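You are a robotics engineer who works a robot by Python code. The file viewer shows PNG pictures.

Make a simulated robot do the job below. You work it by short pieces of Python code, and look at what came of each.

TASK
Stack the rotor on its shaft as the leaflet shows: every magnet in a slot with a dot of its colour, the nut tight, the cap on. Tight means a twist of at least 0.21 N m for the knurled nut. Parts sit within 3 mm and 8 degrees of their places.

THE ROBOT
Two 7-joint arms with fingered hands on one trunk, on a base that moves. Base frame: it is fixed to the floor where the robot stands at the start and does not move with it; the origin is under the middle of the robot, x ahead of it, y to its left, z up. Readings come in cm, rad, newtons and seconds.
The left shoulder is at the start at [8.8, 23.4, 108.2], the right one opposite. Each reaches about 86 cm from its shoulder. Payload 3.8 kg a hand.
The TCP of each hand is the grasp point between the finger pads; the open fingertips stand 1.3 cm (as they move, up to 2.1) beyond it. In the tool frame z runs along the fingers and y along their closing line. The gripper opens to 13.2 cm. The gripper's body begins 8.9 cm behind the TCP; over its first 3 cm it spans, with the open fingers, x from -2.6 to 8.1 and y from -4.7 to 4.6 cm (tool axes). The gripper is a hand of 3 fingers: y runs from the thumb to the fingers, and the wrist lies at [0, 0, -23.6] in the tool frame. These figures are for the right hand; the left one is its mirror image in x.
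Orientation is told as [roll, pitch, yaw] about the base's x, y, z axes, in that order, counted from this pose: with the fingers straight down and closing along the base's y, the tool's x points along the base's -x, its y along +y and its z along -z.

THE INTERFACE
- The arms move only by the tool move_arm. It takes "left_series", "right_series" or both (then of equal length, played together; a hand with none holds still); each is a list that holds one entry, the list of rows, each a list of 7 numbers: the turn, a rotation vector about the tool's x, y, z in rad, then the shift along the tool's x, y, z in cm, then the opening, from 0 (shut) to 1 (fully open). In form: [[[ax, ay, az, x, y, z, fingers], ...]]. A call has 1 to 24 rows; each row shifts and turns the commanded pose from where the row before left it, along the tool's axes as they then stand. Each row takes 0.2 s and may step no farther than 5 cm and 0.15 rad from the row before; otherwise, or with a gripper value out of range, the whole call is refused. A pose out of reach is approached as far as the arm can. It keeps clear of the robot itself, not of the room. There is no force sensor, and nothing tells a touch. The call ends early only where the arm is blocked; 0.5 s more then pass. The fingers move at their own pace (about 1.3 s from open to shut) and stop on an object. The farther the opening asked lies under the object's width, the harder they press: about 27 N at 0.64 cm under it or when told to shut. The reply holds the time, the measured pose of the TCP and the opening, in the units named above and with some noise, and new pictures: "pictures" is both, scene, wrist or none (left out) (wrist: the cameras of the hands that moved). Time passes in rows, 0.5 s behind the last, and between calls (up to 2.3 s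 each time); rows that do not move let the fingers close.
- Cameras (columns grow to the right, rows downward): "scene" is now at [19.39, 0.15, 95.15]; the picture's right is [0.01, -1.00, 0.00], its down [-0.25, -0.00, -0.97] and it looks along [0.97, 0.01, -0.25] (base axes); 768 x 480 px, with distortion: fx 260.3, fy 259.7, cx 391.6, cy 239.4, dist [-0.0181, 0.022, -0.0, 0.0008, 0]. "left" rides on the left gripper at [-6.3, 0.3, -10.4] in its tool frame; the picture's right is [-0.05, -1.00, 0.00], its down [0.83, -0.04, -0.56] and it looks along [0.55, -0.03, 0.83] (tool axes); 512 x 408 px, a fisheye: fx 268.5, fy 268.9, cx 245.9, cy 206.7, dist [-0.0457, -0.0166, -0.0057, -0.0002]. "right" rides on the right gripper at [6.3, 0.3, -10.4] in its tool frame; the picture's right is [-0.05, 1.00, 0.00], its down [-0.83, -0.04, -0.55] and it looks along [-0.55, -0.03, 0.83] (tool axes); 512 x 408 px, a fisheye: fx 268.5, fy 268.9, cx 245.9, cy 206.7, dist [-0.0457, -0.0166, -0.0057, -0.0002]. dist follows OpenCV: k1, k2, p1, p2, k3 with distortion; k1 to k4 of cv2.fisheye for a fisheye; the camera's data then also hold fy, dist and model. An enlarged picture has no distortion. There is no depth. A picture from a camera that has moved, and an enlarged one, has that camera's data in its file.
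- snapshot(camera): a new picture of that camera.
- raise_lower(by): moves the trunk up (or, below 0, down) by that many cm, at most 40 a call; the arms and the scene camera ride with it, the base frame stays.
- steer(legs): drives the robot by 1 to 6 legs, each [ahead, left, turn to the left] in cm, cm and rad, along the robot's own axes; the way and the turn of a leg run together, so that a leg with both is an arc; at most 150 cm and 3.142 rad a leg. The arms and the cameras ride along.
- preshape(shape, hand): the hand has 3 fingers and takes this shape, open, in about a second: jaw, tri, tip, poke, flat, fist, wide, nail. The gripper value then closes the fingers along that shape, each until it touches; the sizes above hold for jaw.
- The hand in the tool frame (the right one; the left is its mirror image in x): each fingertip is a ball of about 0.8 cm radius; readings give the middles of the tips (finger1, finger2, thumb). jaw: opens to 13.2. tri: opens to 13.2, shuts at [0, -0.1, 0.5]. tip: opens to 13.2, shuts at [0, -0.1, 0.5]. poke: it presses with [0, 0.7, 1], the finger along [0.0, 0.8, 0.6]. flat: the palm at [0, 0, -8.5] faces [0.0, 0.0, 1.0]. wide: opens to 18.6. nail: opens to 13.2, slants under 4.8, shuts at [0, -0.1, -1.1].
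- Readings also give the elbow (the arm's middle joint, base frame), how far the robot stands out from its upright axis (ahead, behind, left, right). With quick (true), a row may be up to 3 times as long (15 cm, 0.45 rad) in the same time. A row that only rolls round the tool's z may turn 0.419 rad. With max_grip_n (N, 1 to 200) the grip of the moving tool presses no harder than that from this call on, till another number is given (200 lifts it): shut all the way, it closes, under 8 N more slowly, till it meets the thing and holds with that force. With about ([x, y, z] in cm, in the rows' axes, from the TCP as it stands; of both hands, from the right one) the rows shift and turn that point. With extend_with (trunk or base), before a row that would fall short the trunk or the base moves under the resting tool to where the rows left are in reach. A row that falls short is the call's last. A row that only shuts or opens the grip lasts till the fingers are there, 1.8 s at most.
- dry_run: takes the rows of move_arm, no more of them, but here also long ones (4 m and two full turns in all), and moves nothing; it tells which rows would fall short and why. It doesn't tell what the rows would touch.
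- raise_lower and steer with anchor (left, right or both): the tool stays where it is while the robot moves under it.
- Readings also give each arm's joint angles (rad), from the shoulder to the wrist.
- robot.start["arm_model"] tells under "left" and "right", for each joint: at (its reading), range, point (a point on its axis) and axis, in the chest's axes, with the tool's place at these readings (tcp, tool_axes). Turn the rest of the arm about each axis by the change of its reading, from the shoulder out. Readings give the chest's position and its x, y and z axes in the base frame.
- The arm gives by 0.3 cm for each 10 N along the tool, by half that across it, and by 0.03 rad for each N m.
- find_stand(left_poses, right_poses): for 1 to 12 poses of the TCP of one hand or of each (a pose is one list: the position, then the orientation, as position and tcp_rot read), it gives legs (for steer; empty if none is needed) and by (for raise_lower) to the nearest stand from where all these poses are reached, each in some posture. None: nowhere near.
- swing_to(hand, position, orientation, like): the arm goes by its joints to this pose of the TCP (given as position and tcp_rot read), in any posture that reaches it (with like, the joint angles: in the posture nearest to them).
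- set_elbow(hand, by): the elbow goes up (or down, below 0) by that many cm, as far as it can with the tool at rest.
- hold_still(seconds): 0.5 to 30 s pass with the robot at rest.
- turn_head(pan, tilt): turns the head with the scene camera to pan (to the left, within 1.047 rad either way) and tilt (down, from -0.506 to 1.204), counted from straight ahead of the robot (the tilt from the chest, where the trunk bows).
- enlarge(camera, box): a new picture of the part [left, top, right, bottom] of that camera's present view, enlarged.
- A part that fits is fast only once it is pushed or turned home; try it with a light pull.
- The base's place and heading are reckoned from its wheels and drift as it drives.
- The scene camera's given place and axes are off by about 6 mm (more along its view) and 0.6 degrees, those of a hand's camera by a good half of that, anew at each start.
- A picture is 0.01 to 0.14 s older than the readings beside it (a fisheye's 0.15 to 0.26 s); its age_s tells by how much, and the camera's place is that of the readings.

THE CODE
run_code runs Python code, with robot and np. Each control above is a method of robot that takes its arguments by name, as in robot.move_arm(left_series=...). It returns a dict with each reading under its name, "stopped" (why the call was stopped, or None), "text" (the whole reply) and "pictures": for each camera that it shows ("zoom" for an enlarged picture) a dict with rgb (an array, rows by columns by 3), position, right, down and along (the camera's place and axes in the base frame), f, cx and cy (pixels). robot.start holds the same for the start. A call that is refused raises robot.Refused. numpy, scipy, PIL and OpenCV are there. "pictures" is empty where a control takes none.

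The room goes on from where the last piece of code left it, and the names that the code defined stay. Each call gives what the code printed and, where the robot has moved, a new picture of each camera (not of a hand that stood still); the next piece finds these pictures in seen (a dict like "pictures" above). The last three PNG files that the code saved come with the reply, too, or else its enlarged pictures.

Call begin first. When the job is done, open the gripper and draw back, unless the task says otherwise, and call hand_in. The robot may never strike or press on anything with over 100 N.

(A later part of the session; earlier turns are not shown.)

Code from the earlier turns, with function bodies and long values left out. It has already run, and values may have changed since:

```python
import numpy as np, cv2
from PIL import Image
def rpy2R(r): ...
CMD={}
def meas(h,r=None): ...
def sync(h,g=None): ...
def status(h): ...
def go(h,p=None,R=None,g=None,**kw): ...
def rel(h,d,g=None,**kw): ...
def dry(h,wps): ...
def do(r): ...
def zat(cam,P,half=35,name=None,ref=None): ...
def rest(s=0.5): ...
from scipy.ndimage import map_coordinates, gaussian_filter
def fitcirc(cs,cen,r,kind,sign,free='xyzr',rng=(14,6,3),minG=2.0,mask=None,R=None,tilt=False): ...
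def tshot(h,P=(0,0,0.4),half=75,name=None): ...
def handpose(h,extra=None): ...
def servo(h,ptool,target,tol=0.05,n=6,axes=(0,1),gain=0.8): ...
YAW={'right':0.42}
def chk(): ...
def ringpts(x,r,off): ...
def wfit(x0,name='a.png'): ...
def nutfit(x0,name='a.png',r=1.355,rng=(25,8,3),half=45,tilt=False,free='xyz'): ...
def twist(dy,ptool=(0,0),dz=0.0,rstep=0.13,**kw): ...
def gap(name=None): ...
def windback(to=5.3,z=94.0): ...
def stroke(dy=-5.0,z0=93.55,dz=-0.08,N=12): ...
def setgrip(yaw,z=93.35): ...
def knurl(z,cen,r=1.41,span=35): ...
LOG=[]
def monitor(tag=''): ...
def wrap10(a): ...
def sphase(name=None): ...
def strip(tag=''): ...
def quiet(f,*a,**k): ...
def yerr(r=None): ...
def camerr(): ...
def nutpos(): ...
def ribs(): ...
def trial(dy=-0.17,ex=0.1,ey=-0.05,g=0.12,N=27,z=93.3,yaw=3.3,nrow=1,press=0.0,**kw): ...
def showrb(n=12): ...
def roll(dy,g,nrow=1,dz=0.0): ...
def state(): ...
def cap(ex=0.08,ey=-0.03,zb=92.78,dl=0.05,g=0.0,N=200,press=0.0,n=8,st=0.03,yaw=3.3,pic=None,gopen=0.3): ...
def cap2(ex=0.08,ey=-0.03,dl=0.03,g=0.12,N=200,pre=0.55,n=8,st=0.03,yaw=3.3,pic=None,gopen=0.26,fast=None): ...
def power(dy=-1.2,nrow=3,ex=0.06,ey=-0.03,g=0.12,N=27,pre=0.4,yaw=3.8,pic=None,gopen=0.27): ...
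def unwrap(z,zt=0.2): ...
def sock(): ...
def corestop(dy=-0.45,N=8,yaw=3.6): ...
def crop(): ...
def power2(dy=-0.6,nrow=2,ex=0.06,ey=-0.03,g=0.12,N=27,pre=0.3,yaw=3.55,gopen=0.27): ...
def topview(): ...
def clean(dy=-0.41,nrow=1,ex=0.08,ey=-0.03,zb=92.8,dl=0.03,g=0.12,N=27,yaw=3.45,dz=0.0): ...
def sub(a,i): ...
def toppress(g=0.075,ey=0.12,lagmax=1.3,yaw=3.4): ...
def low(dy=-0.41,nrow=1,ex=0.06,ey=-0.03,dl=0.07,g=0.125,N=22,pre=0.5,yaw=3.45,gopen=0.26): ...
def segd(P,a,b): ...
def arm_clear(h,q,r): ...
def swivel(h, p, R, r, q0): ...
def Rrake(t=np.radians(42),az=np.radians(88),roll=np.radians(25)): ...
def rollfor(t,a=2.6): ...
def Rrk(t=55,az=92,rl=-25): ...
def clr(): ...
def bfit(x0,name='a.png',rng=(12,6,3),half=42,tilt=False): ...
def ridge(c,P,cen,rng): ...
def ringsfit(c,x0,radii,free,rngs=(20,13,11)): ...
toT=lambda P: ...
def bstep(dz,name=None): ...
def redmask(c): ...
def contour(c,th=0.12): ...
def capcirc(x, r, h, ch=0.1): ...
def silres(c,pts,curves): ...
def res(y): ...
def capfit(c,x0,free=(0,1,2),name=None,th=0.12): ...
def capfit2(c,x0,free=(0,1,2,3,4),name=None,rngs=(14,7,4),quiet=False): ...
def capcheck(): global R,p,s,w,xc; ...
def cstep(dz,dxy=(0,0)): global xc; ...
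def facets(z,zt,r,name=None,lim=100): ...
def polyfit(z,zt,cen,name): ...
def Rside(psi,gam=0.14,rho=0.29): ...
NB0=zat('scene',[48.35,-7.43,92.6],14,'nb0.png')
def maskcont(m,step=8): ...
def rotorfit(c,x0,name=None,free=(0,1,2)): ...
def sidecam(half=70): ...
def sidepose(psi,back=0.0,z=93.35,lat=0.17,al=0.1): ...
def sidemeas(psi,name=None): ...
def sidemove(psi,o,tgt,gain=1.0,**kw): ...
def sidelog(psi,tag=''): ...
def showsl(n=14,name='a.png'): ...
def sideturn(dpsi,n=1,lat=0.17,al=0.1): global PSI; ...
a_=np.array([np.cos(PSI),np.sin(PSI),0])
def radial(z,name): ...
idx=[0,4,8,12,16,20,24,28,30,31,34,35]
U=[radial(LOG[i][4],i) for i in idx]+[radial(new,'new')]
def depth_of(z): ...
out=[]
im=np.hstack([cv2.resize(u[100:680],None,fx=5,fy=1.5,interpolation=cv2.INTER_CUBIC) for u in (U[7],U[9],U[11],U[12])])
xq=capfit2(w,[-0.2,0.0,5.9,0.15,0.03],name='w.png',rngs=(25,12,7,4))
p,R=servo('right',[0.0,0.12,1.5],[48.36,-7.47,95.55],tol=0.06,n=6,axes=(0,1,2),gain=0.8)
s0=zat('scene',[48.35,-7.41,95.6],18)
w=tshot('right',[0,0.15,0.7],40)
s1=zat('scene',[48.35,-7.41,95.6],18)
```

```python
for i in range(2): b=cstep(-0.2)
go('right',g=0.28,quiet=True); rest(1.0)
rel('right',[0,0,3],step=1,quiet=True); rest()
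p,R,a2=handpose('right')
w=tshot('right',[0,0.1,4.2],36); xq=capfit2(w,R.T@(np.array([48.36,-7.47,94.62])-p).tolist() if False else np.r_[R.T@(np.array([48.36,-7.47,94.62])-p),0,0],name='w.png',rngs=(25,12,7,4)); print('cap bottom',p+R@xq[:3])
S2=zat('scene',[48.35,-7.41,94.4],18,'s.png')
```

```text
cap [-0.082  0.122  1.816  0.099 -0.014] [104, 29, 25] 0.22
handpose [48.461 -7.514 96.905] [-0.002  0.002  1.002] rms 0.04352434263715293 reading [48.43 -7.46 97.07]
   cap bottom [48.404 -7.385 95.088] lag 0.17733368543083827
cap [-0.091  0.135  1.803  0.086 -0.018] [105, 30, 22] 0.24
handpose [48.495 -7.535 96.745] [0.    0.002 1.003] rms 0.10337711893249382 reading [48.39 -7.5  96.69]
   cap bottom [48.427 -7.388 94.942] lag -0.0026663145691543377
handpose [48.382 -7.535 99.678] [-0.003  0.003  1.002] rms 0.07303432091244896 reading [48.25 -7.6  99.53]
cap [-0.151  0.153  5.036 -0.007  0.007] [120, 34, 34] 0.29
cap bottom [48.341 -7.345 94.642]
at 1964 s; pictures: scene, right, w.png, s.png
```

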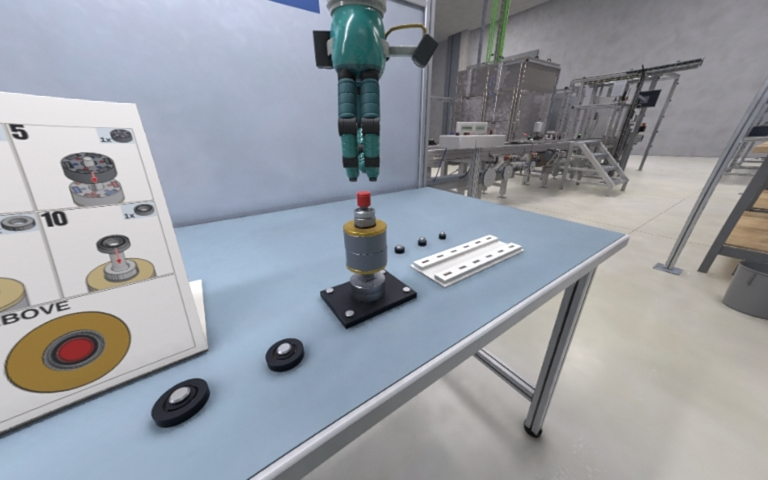

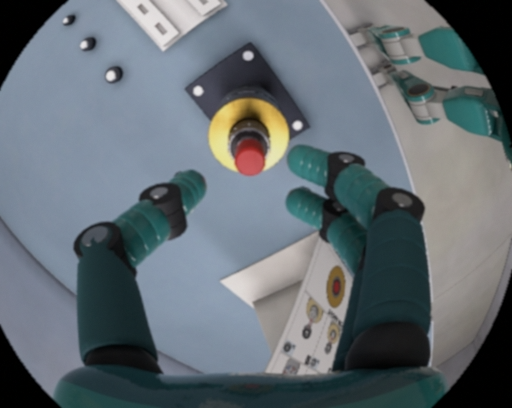

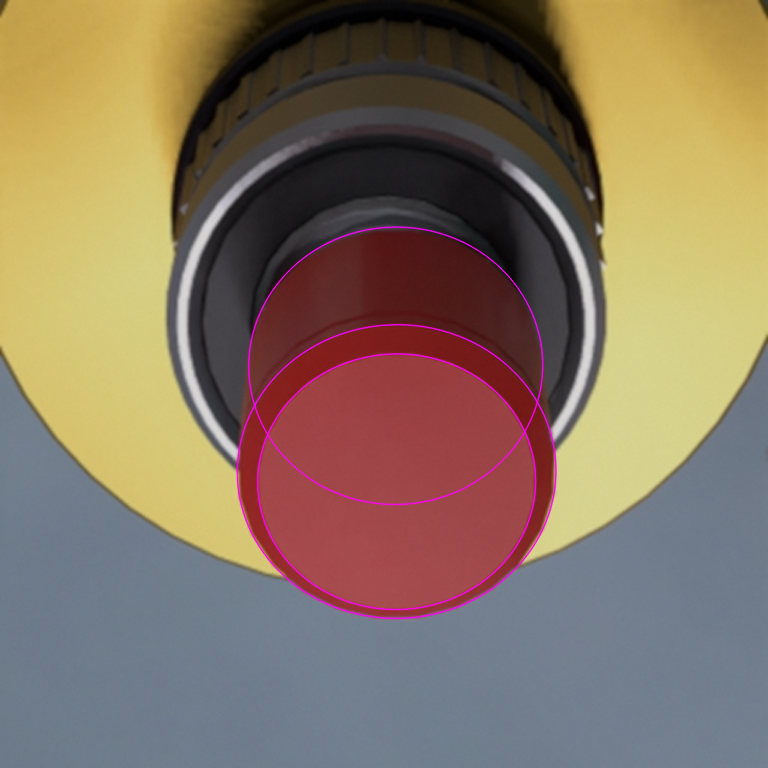

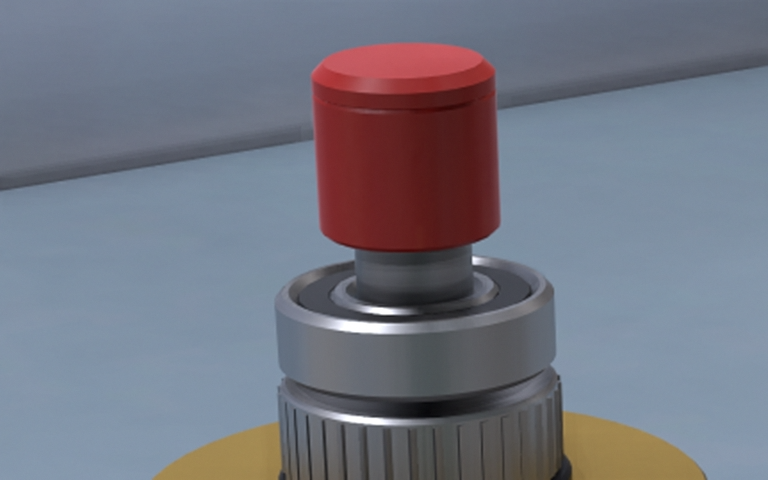

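```python
def palm(lagmax=1.05):
    go('right',g=1.0,quiet=True); rest()
    quiet(servo,'right',[0,0,0],[48.35,-7.44,0],tol=0.08,n=3)
    go('right',CMD['right']['p']*[1,1,0]+[0,0,93],step=1.5,quiet=True)
    go('right',CMD['right']['p']*[1,1,0]+[0,0,88.2],step=0.8,quiet=True); rest(); l0=meas('right')[0][2]-CMD['right']['p'][2]
    for i in range(12):
        rel('right',[0,0,-0.22],quiet=True,tol=2.5)
        pm=meas('right')[0]; lag=pm[2]-CMD['right']['p'][2]-l0; print(round(CMD['right']['p'][2],2),pm,round(lag,2))
        if lag>lagmax-0.1 or CMD['right']['p'][2]<85.8: break
    rest(1.0)
    rel('right',[0,0,2.5],step=0.5,quiet=True,tol=2.5)
    go('right',CMD['right']['p']*[1,1,0]+[0,0,99.8],step=2,quiet=True); rest()
def capstate(name='w.png'):
    p,R,a2=quiet(handpose,'right'); t=R.T@(np.array([48.36,-7.44,94.62])-p)
    w=tshot('right',t-[0,0,0.9],36); xq=capfit2(w,np.r_[t,0,0],name=name,rngs=(25,12,7,4)); print('cap bottom',p+R@xq[:3]); return p+R@xq[:3]
palm(); cb=capstate()
S3=zat('scene',[48.35,-7.41,94.4],18,'s.png')
```

```text
87.98 [48.24 -7.55 88.01] 0.08
87.76 [48.23 -7.46 87.66] -0.05
87.54 [48.21 -7.6  87.58] 0.09
87.32 [48.25 -7.47 87.24] -0.03
87.1 [48.19 -7.42 87.23] 0.18
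86.88 [48.23 -7.39 87.19] 0.36
86.66 [48.33 -7.38 87.12] 0.51
86.44 [48.23 -7.33 87.03] 0.64
86.22 [48.37 -7.4  87.03] 0.86
86.0 [48.36 -7.36 87.01] 1.06
cap [-0.017  0.092  5.077 -0.004  0.01 ] [120, 31, 37] 0.34
cap bottom [48.38  -7.381 94.625]
at 1981 s; pictures: scene, right, w.png, s.png
```

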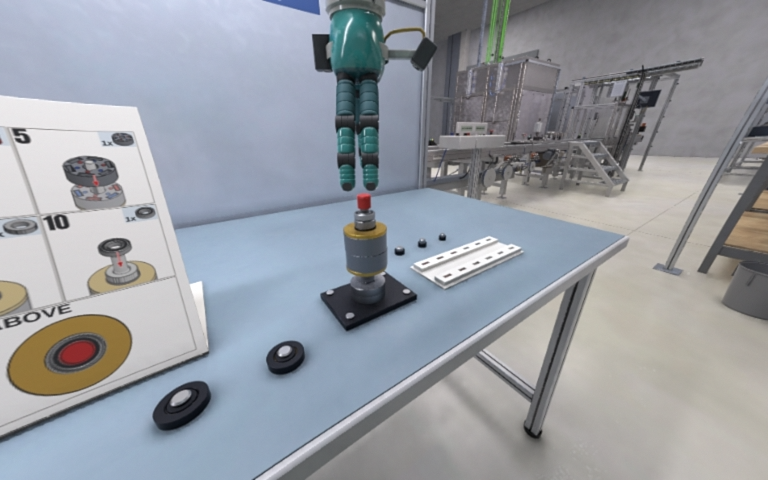

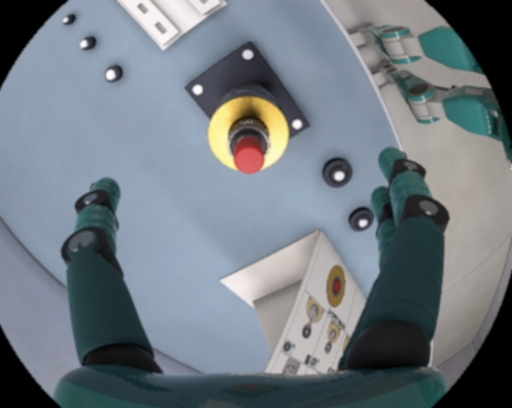

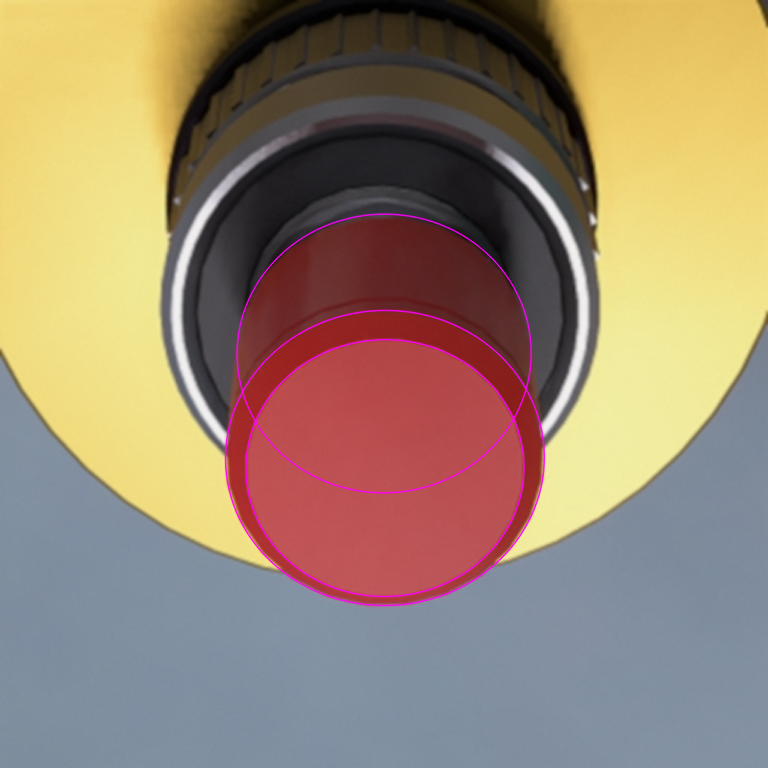

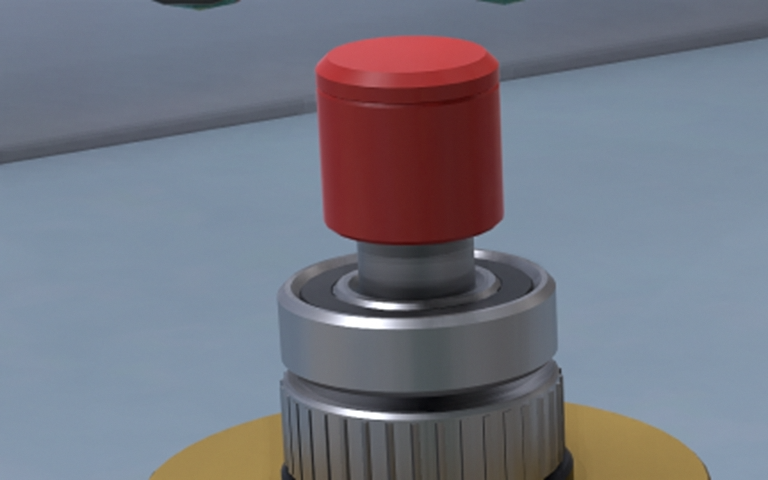

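```python
NB1=zat('scene',[48.35,-7.43,92.6],14)
Image.fromarray(np.vstack([NB0['rgb'][130:420,200:650],NB1['rgb'][130:420,200:650]])).resize((900,1160),Image.BICUBIC).save('a.png')
rel('right',[0,0,5],step=2.5,quiet=True)
go('right',[38,-24,108],step=3); rest(1.0)
b=zat('scene',[48.35,-7.45,88.3],62,'b.png')
c=zat('scene',[48.35,-7.45,88.5],32,'c.png')
```

```text
right t 1983.9 pos [ 38.01 -24.19 107.87] rpy [-0.001 -0.001  1.004] w 13.22 err [ 0.01 -0.19 -0.13] rerr [ 0.    -0.001  0.004] stopped None
at 1985 s; pictures: scene, right, a.png, b.png, c.png
```

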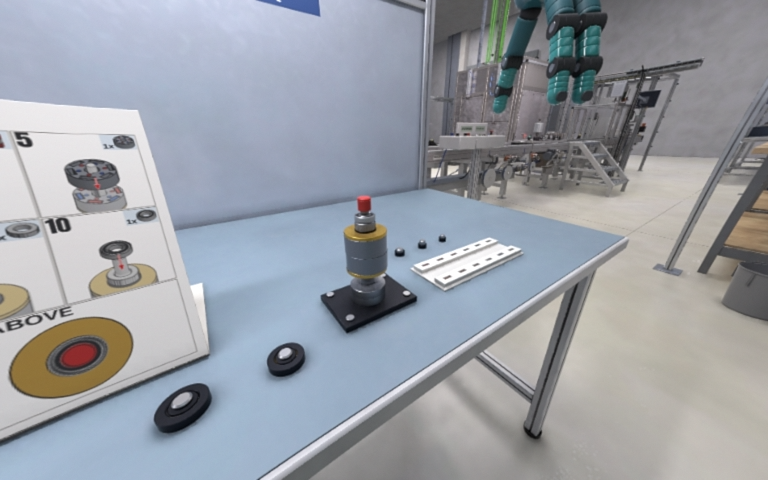

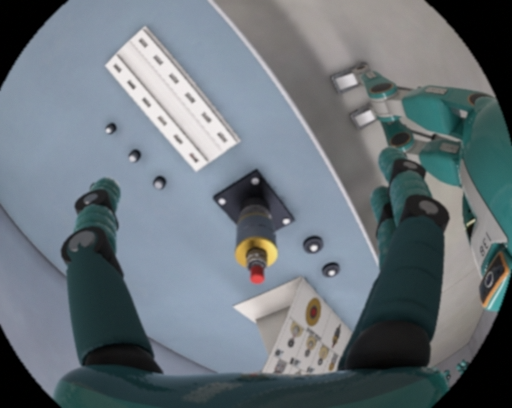

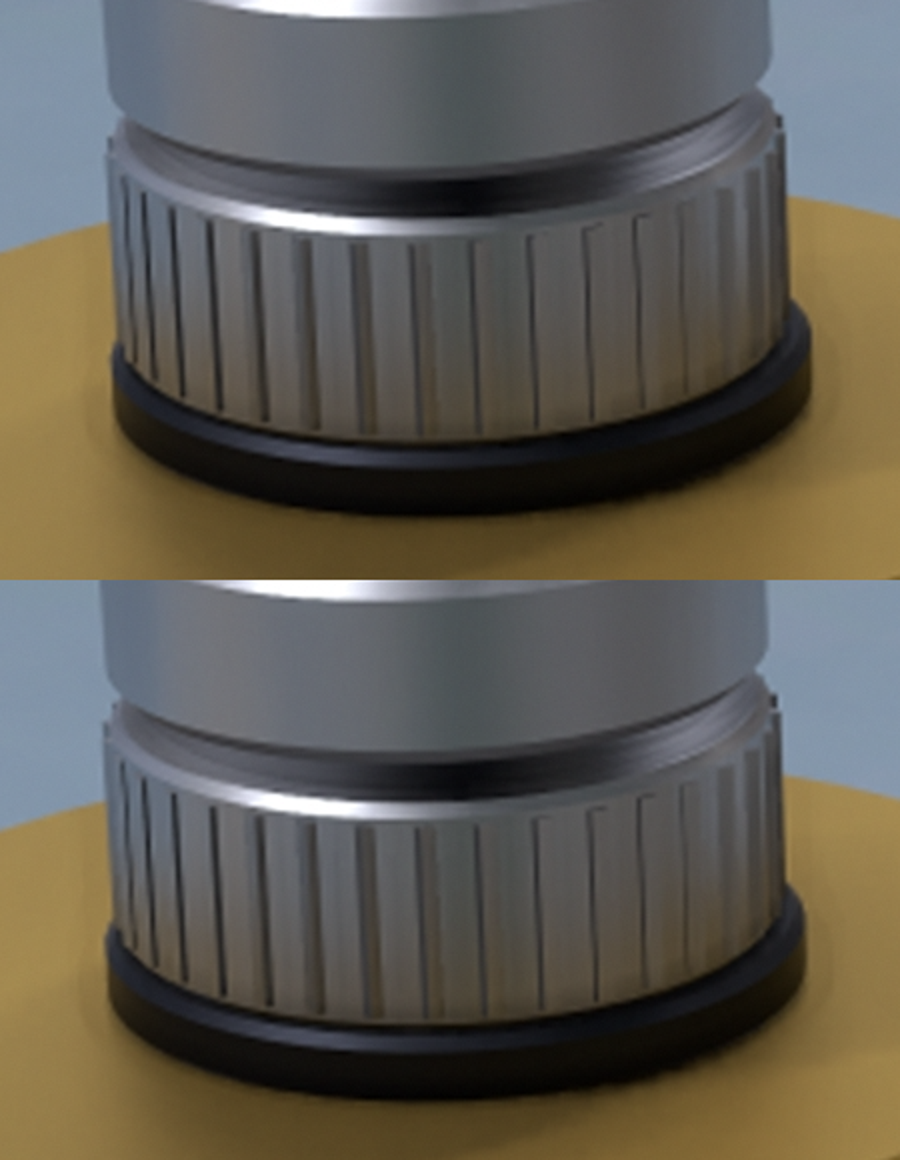

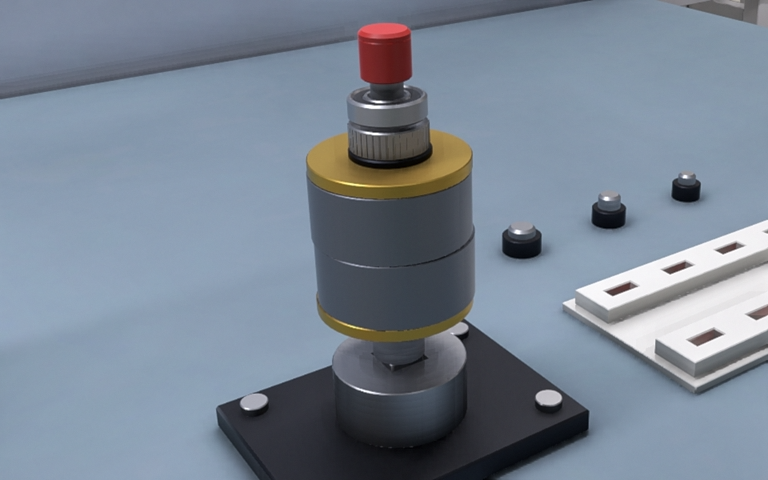

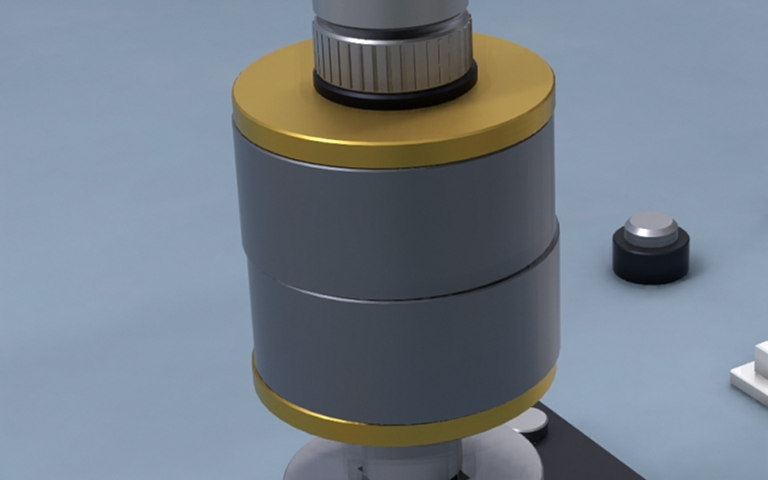

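```python
sync('left'); go('left',g=1.0)
r=do(robot.turn_head(pan=-0.25,tilt=0.45)); rest(2.0)
z=zat('scene',[48.35,-7.45,88.3],70,'b.png'); status('right')
```

```text
left t 1986.0 pos [ 22.11  50.57 110.02] rpy [0.004 0.006 0.883] w 12.95 err [0. 0. 0.] rerr [0. 0. 0.] stopped None
right t 1989.2 pos [ 38.01 -24.21 107.9 ] rpy [-0.001  0.001  1.004] w 13.22 err [ 0.01 -0.21 -0.1 ] rerr [-0.001 -0.     0.004] stopped None
at 1989 s; pictures: scene, left, b.png
```

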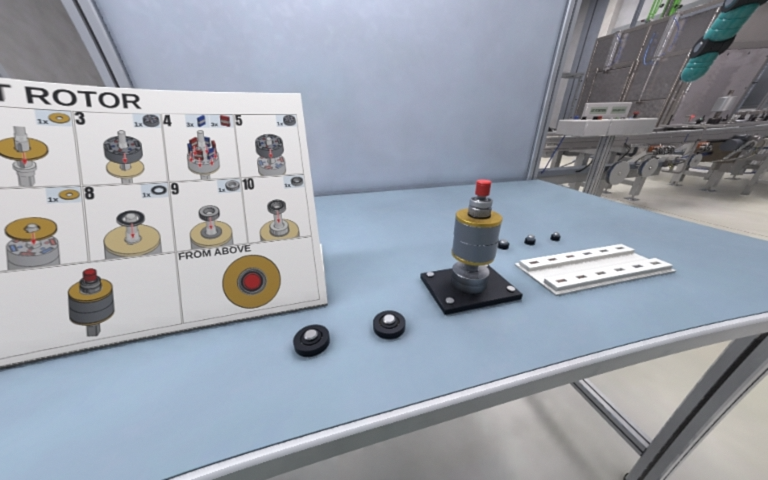

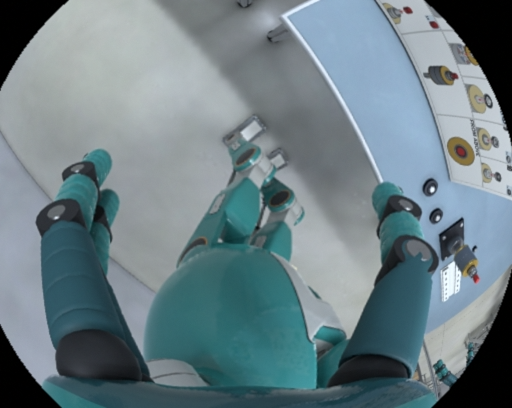

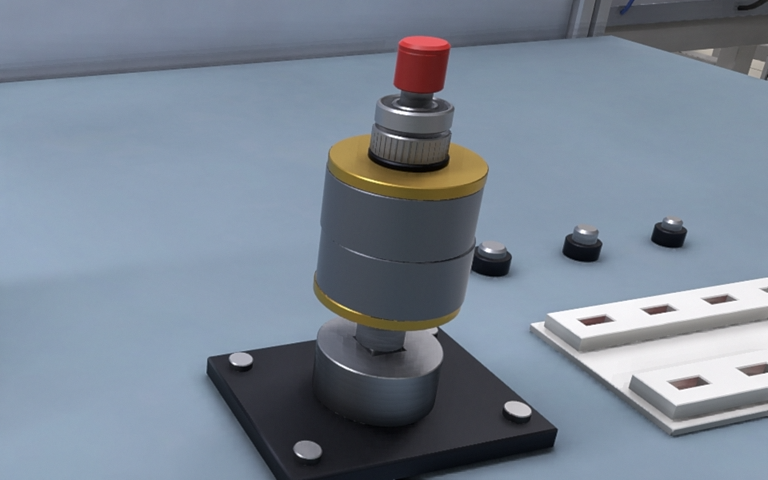

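Request:
hand_in()

```text
Handed in.
```

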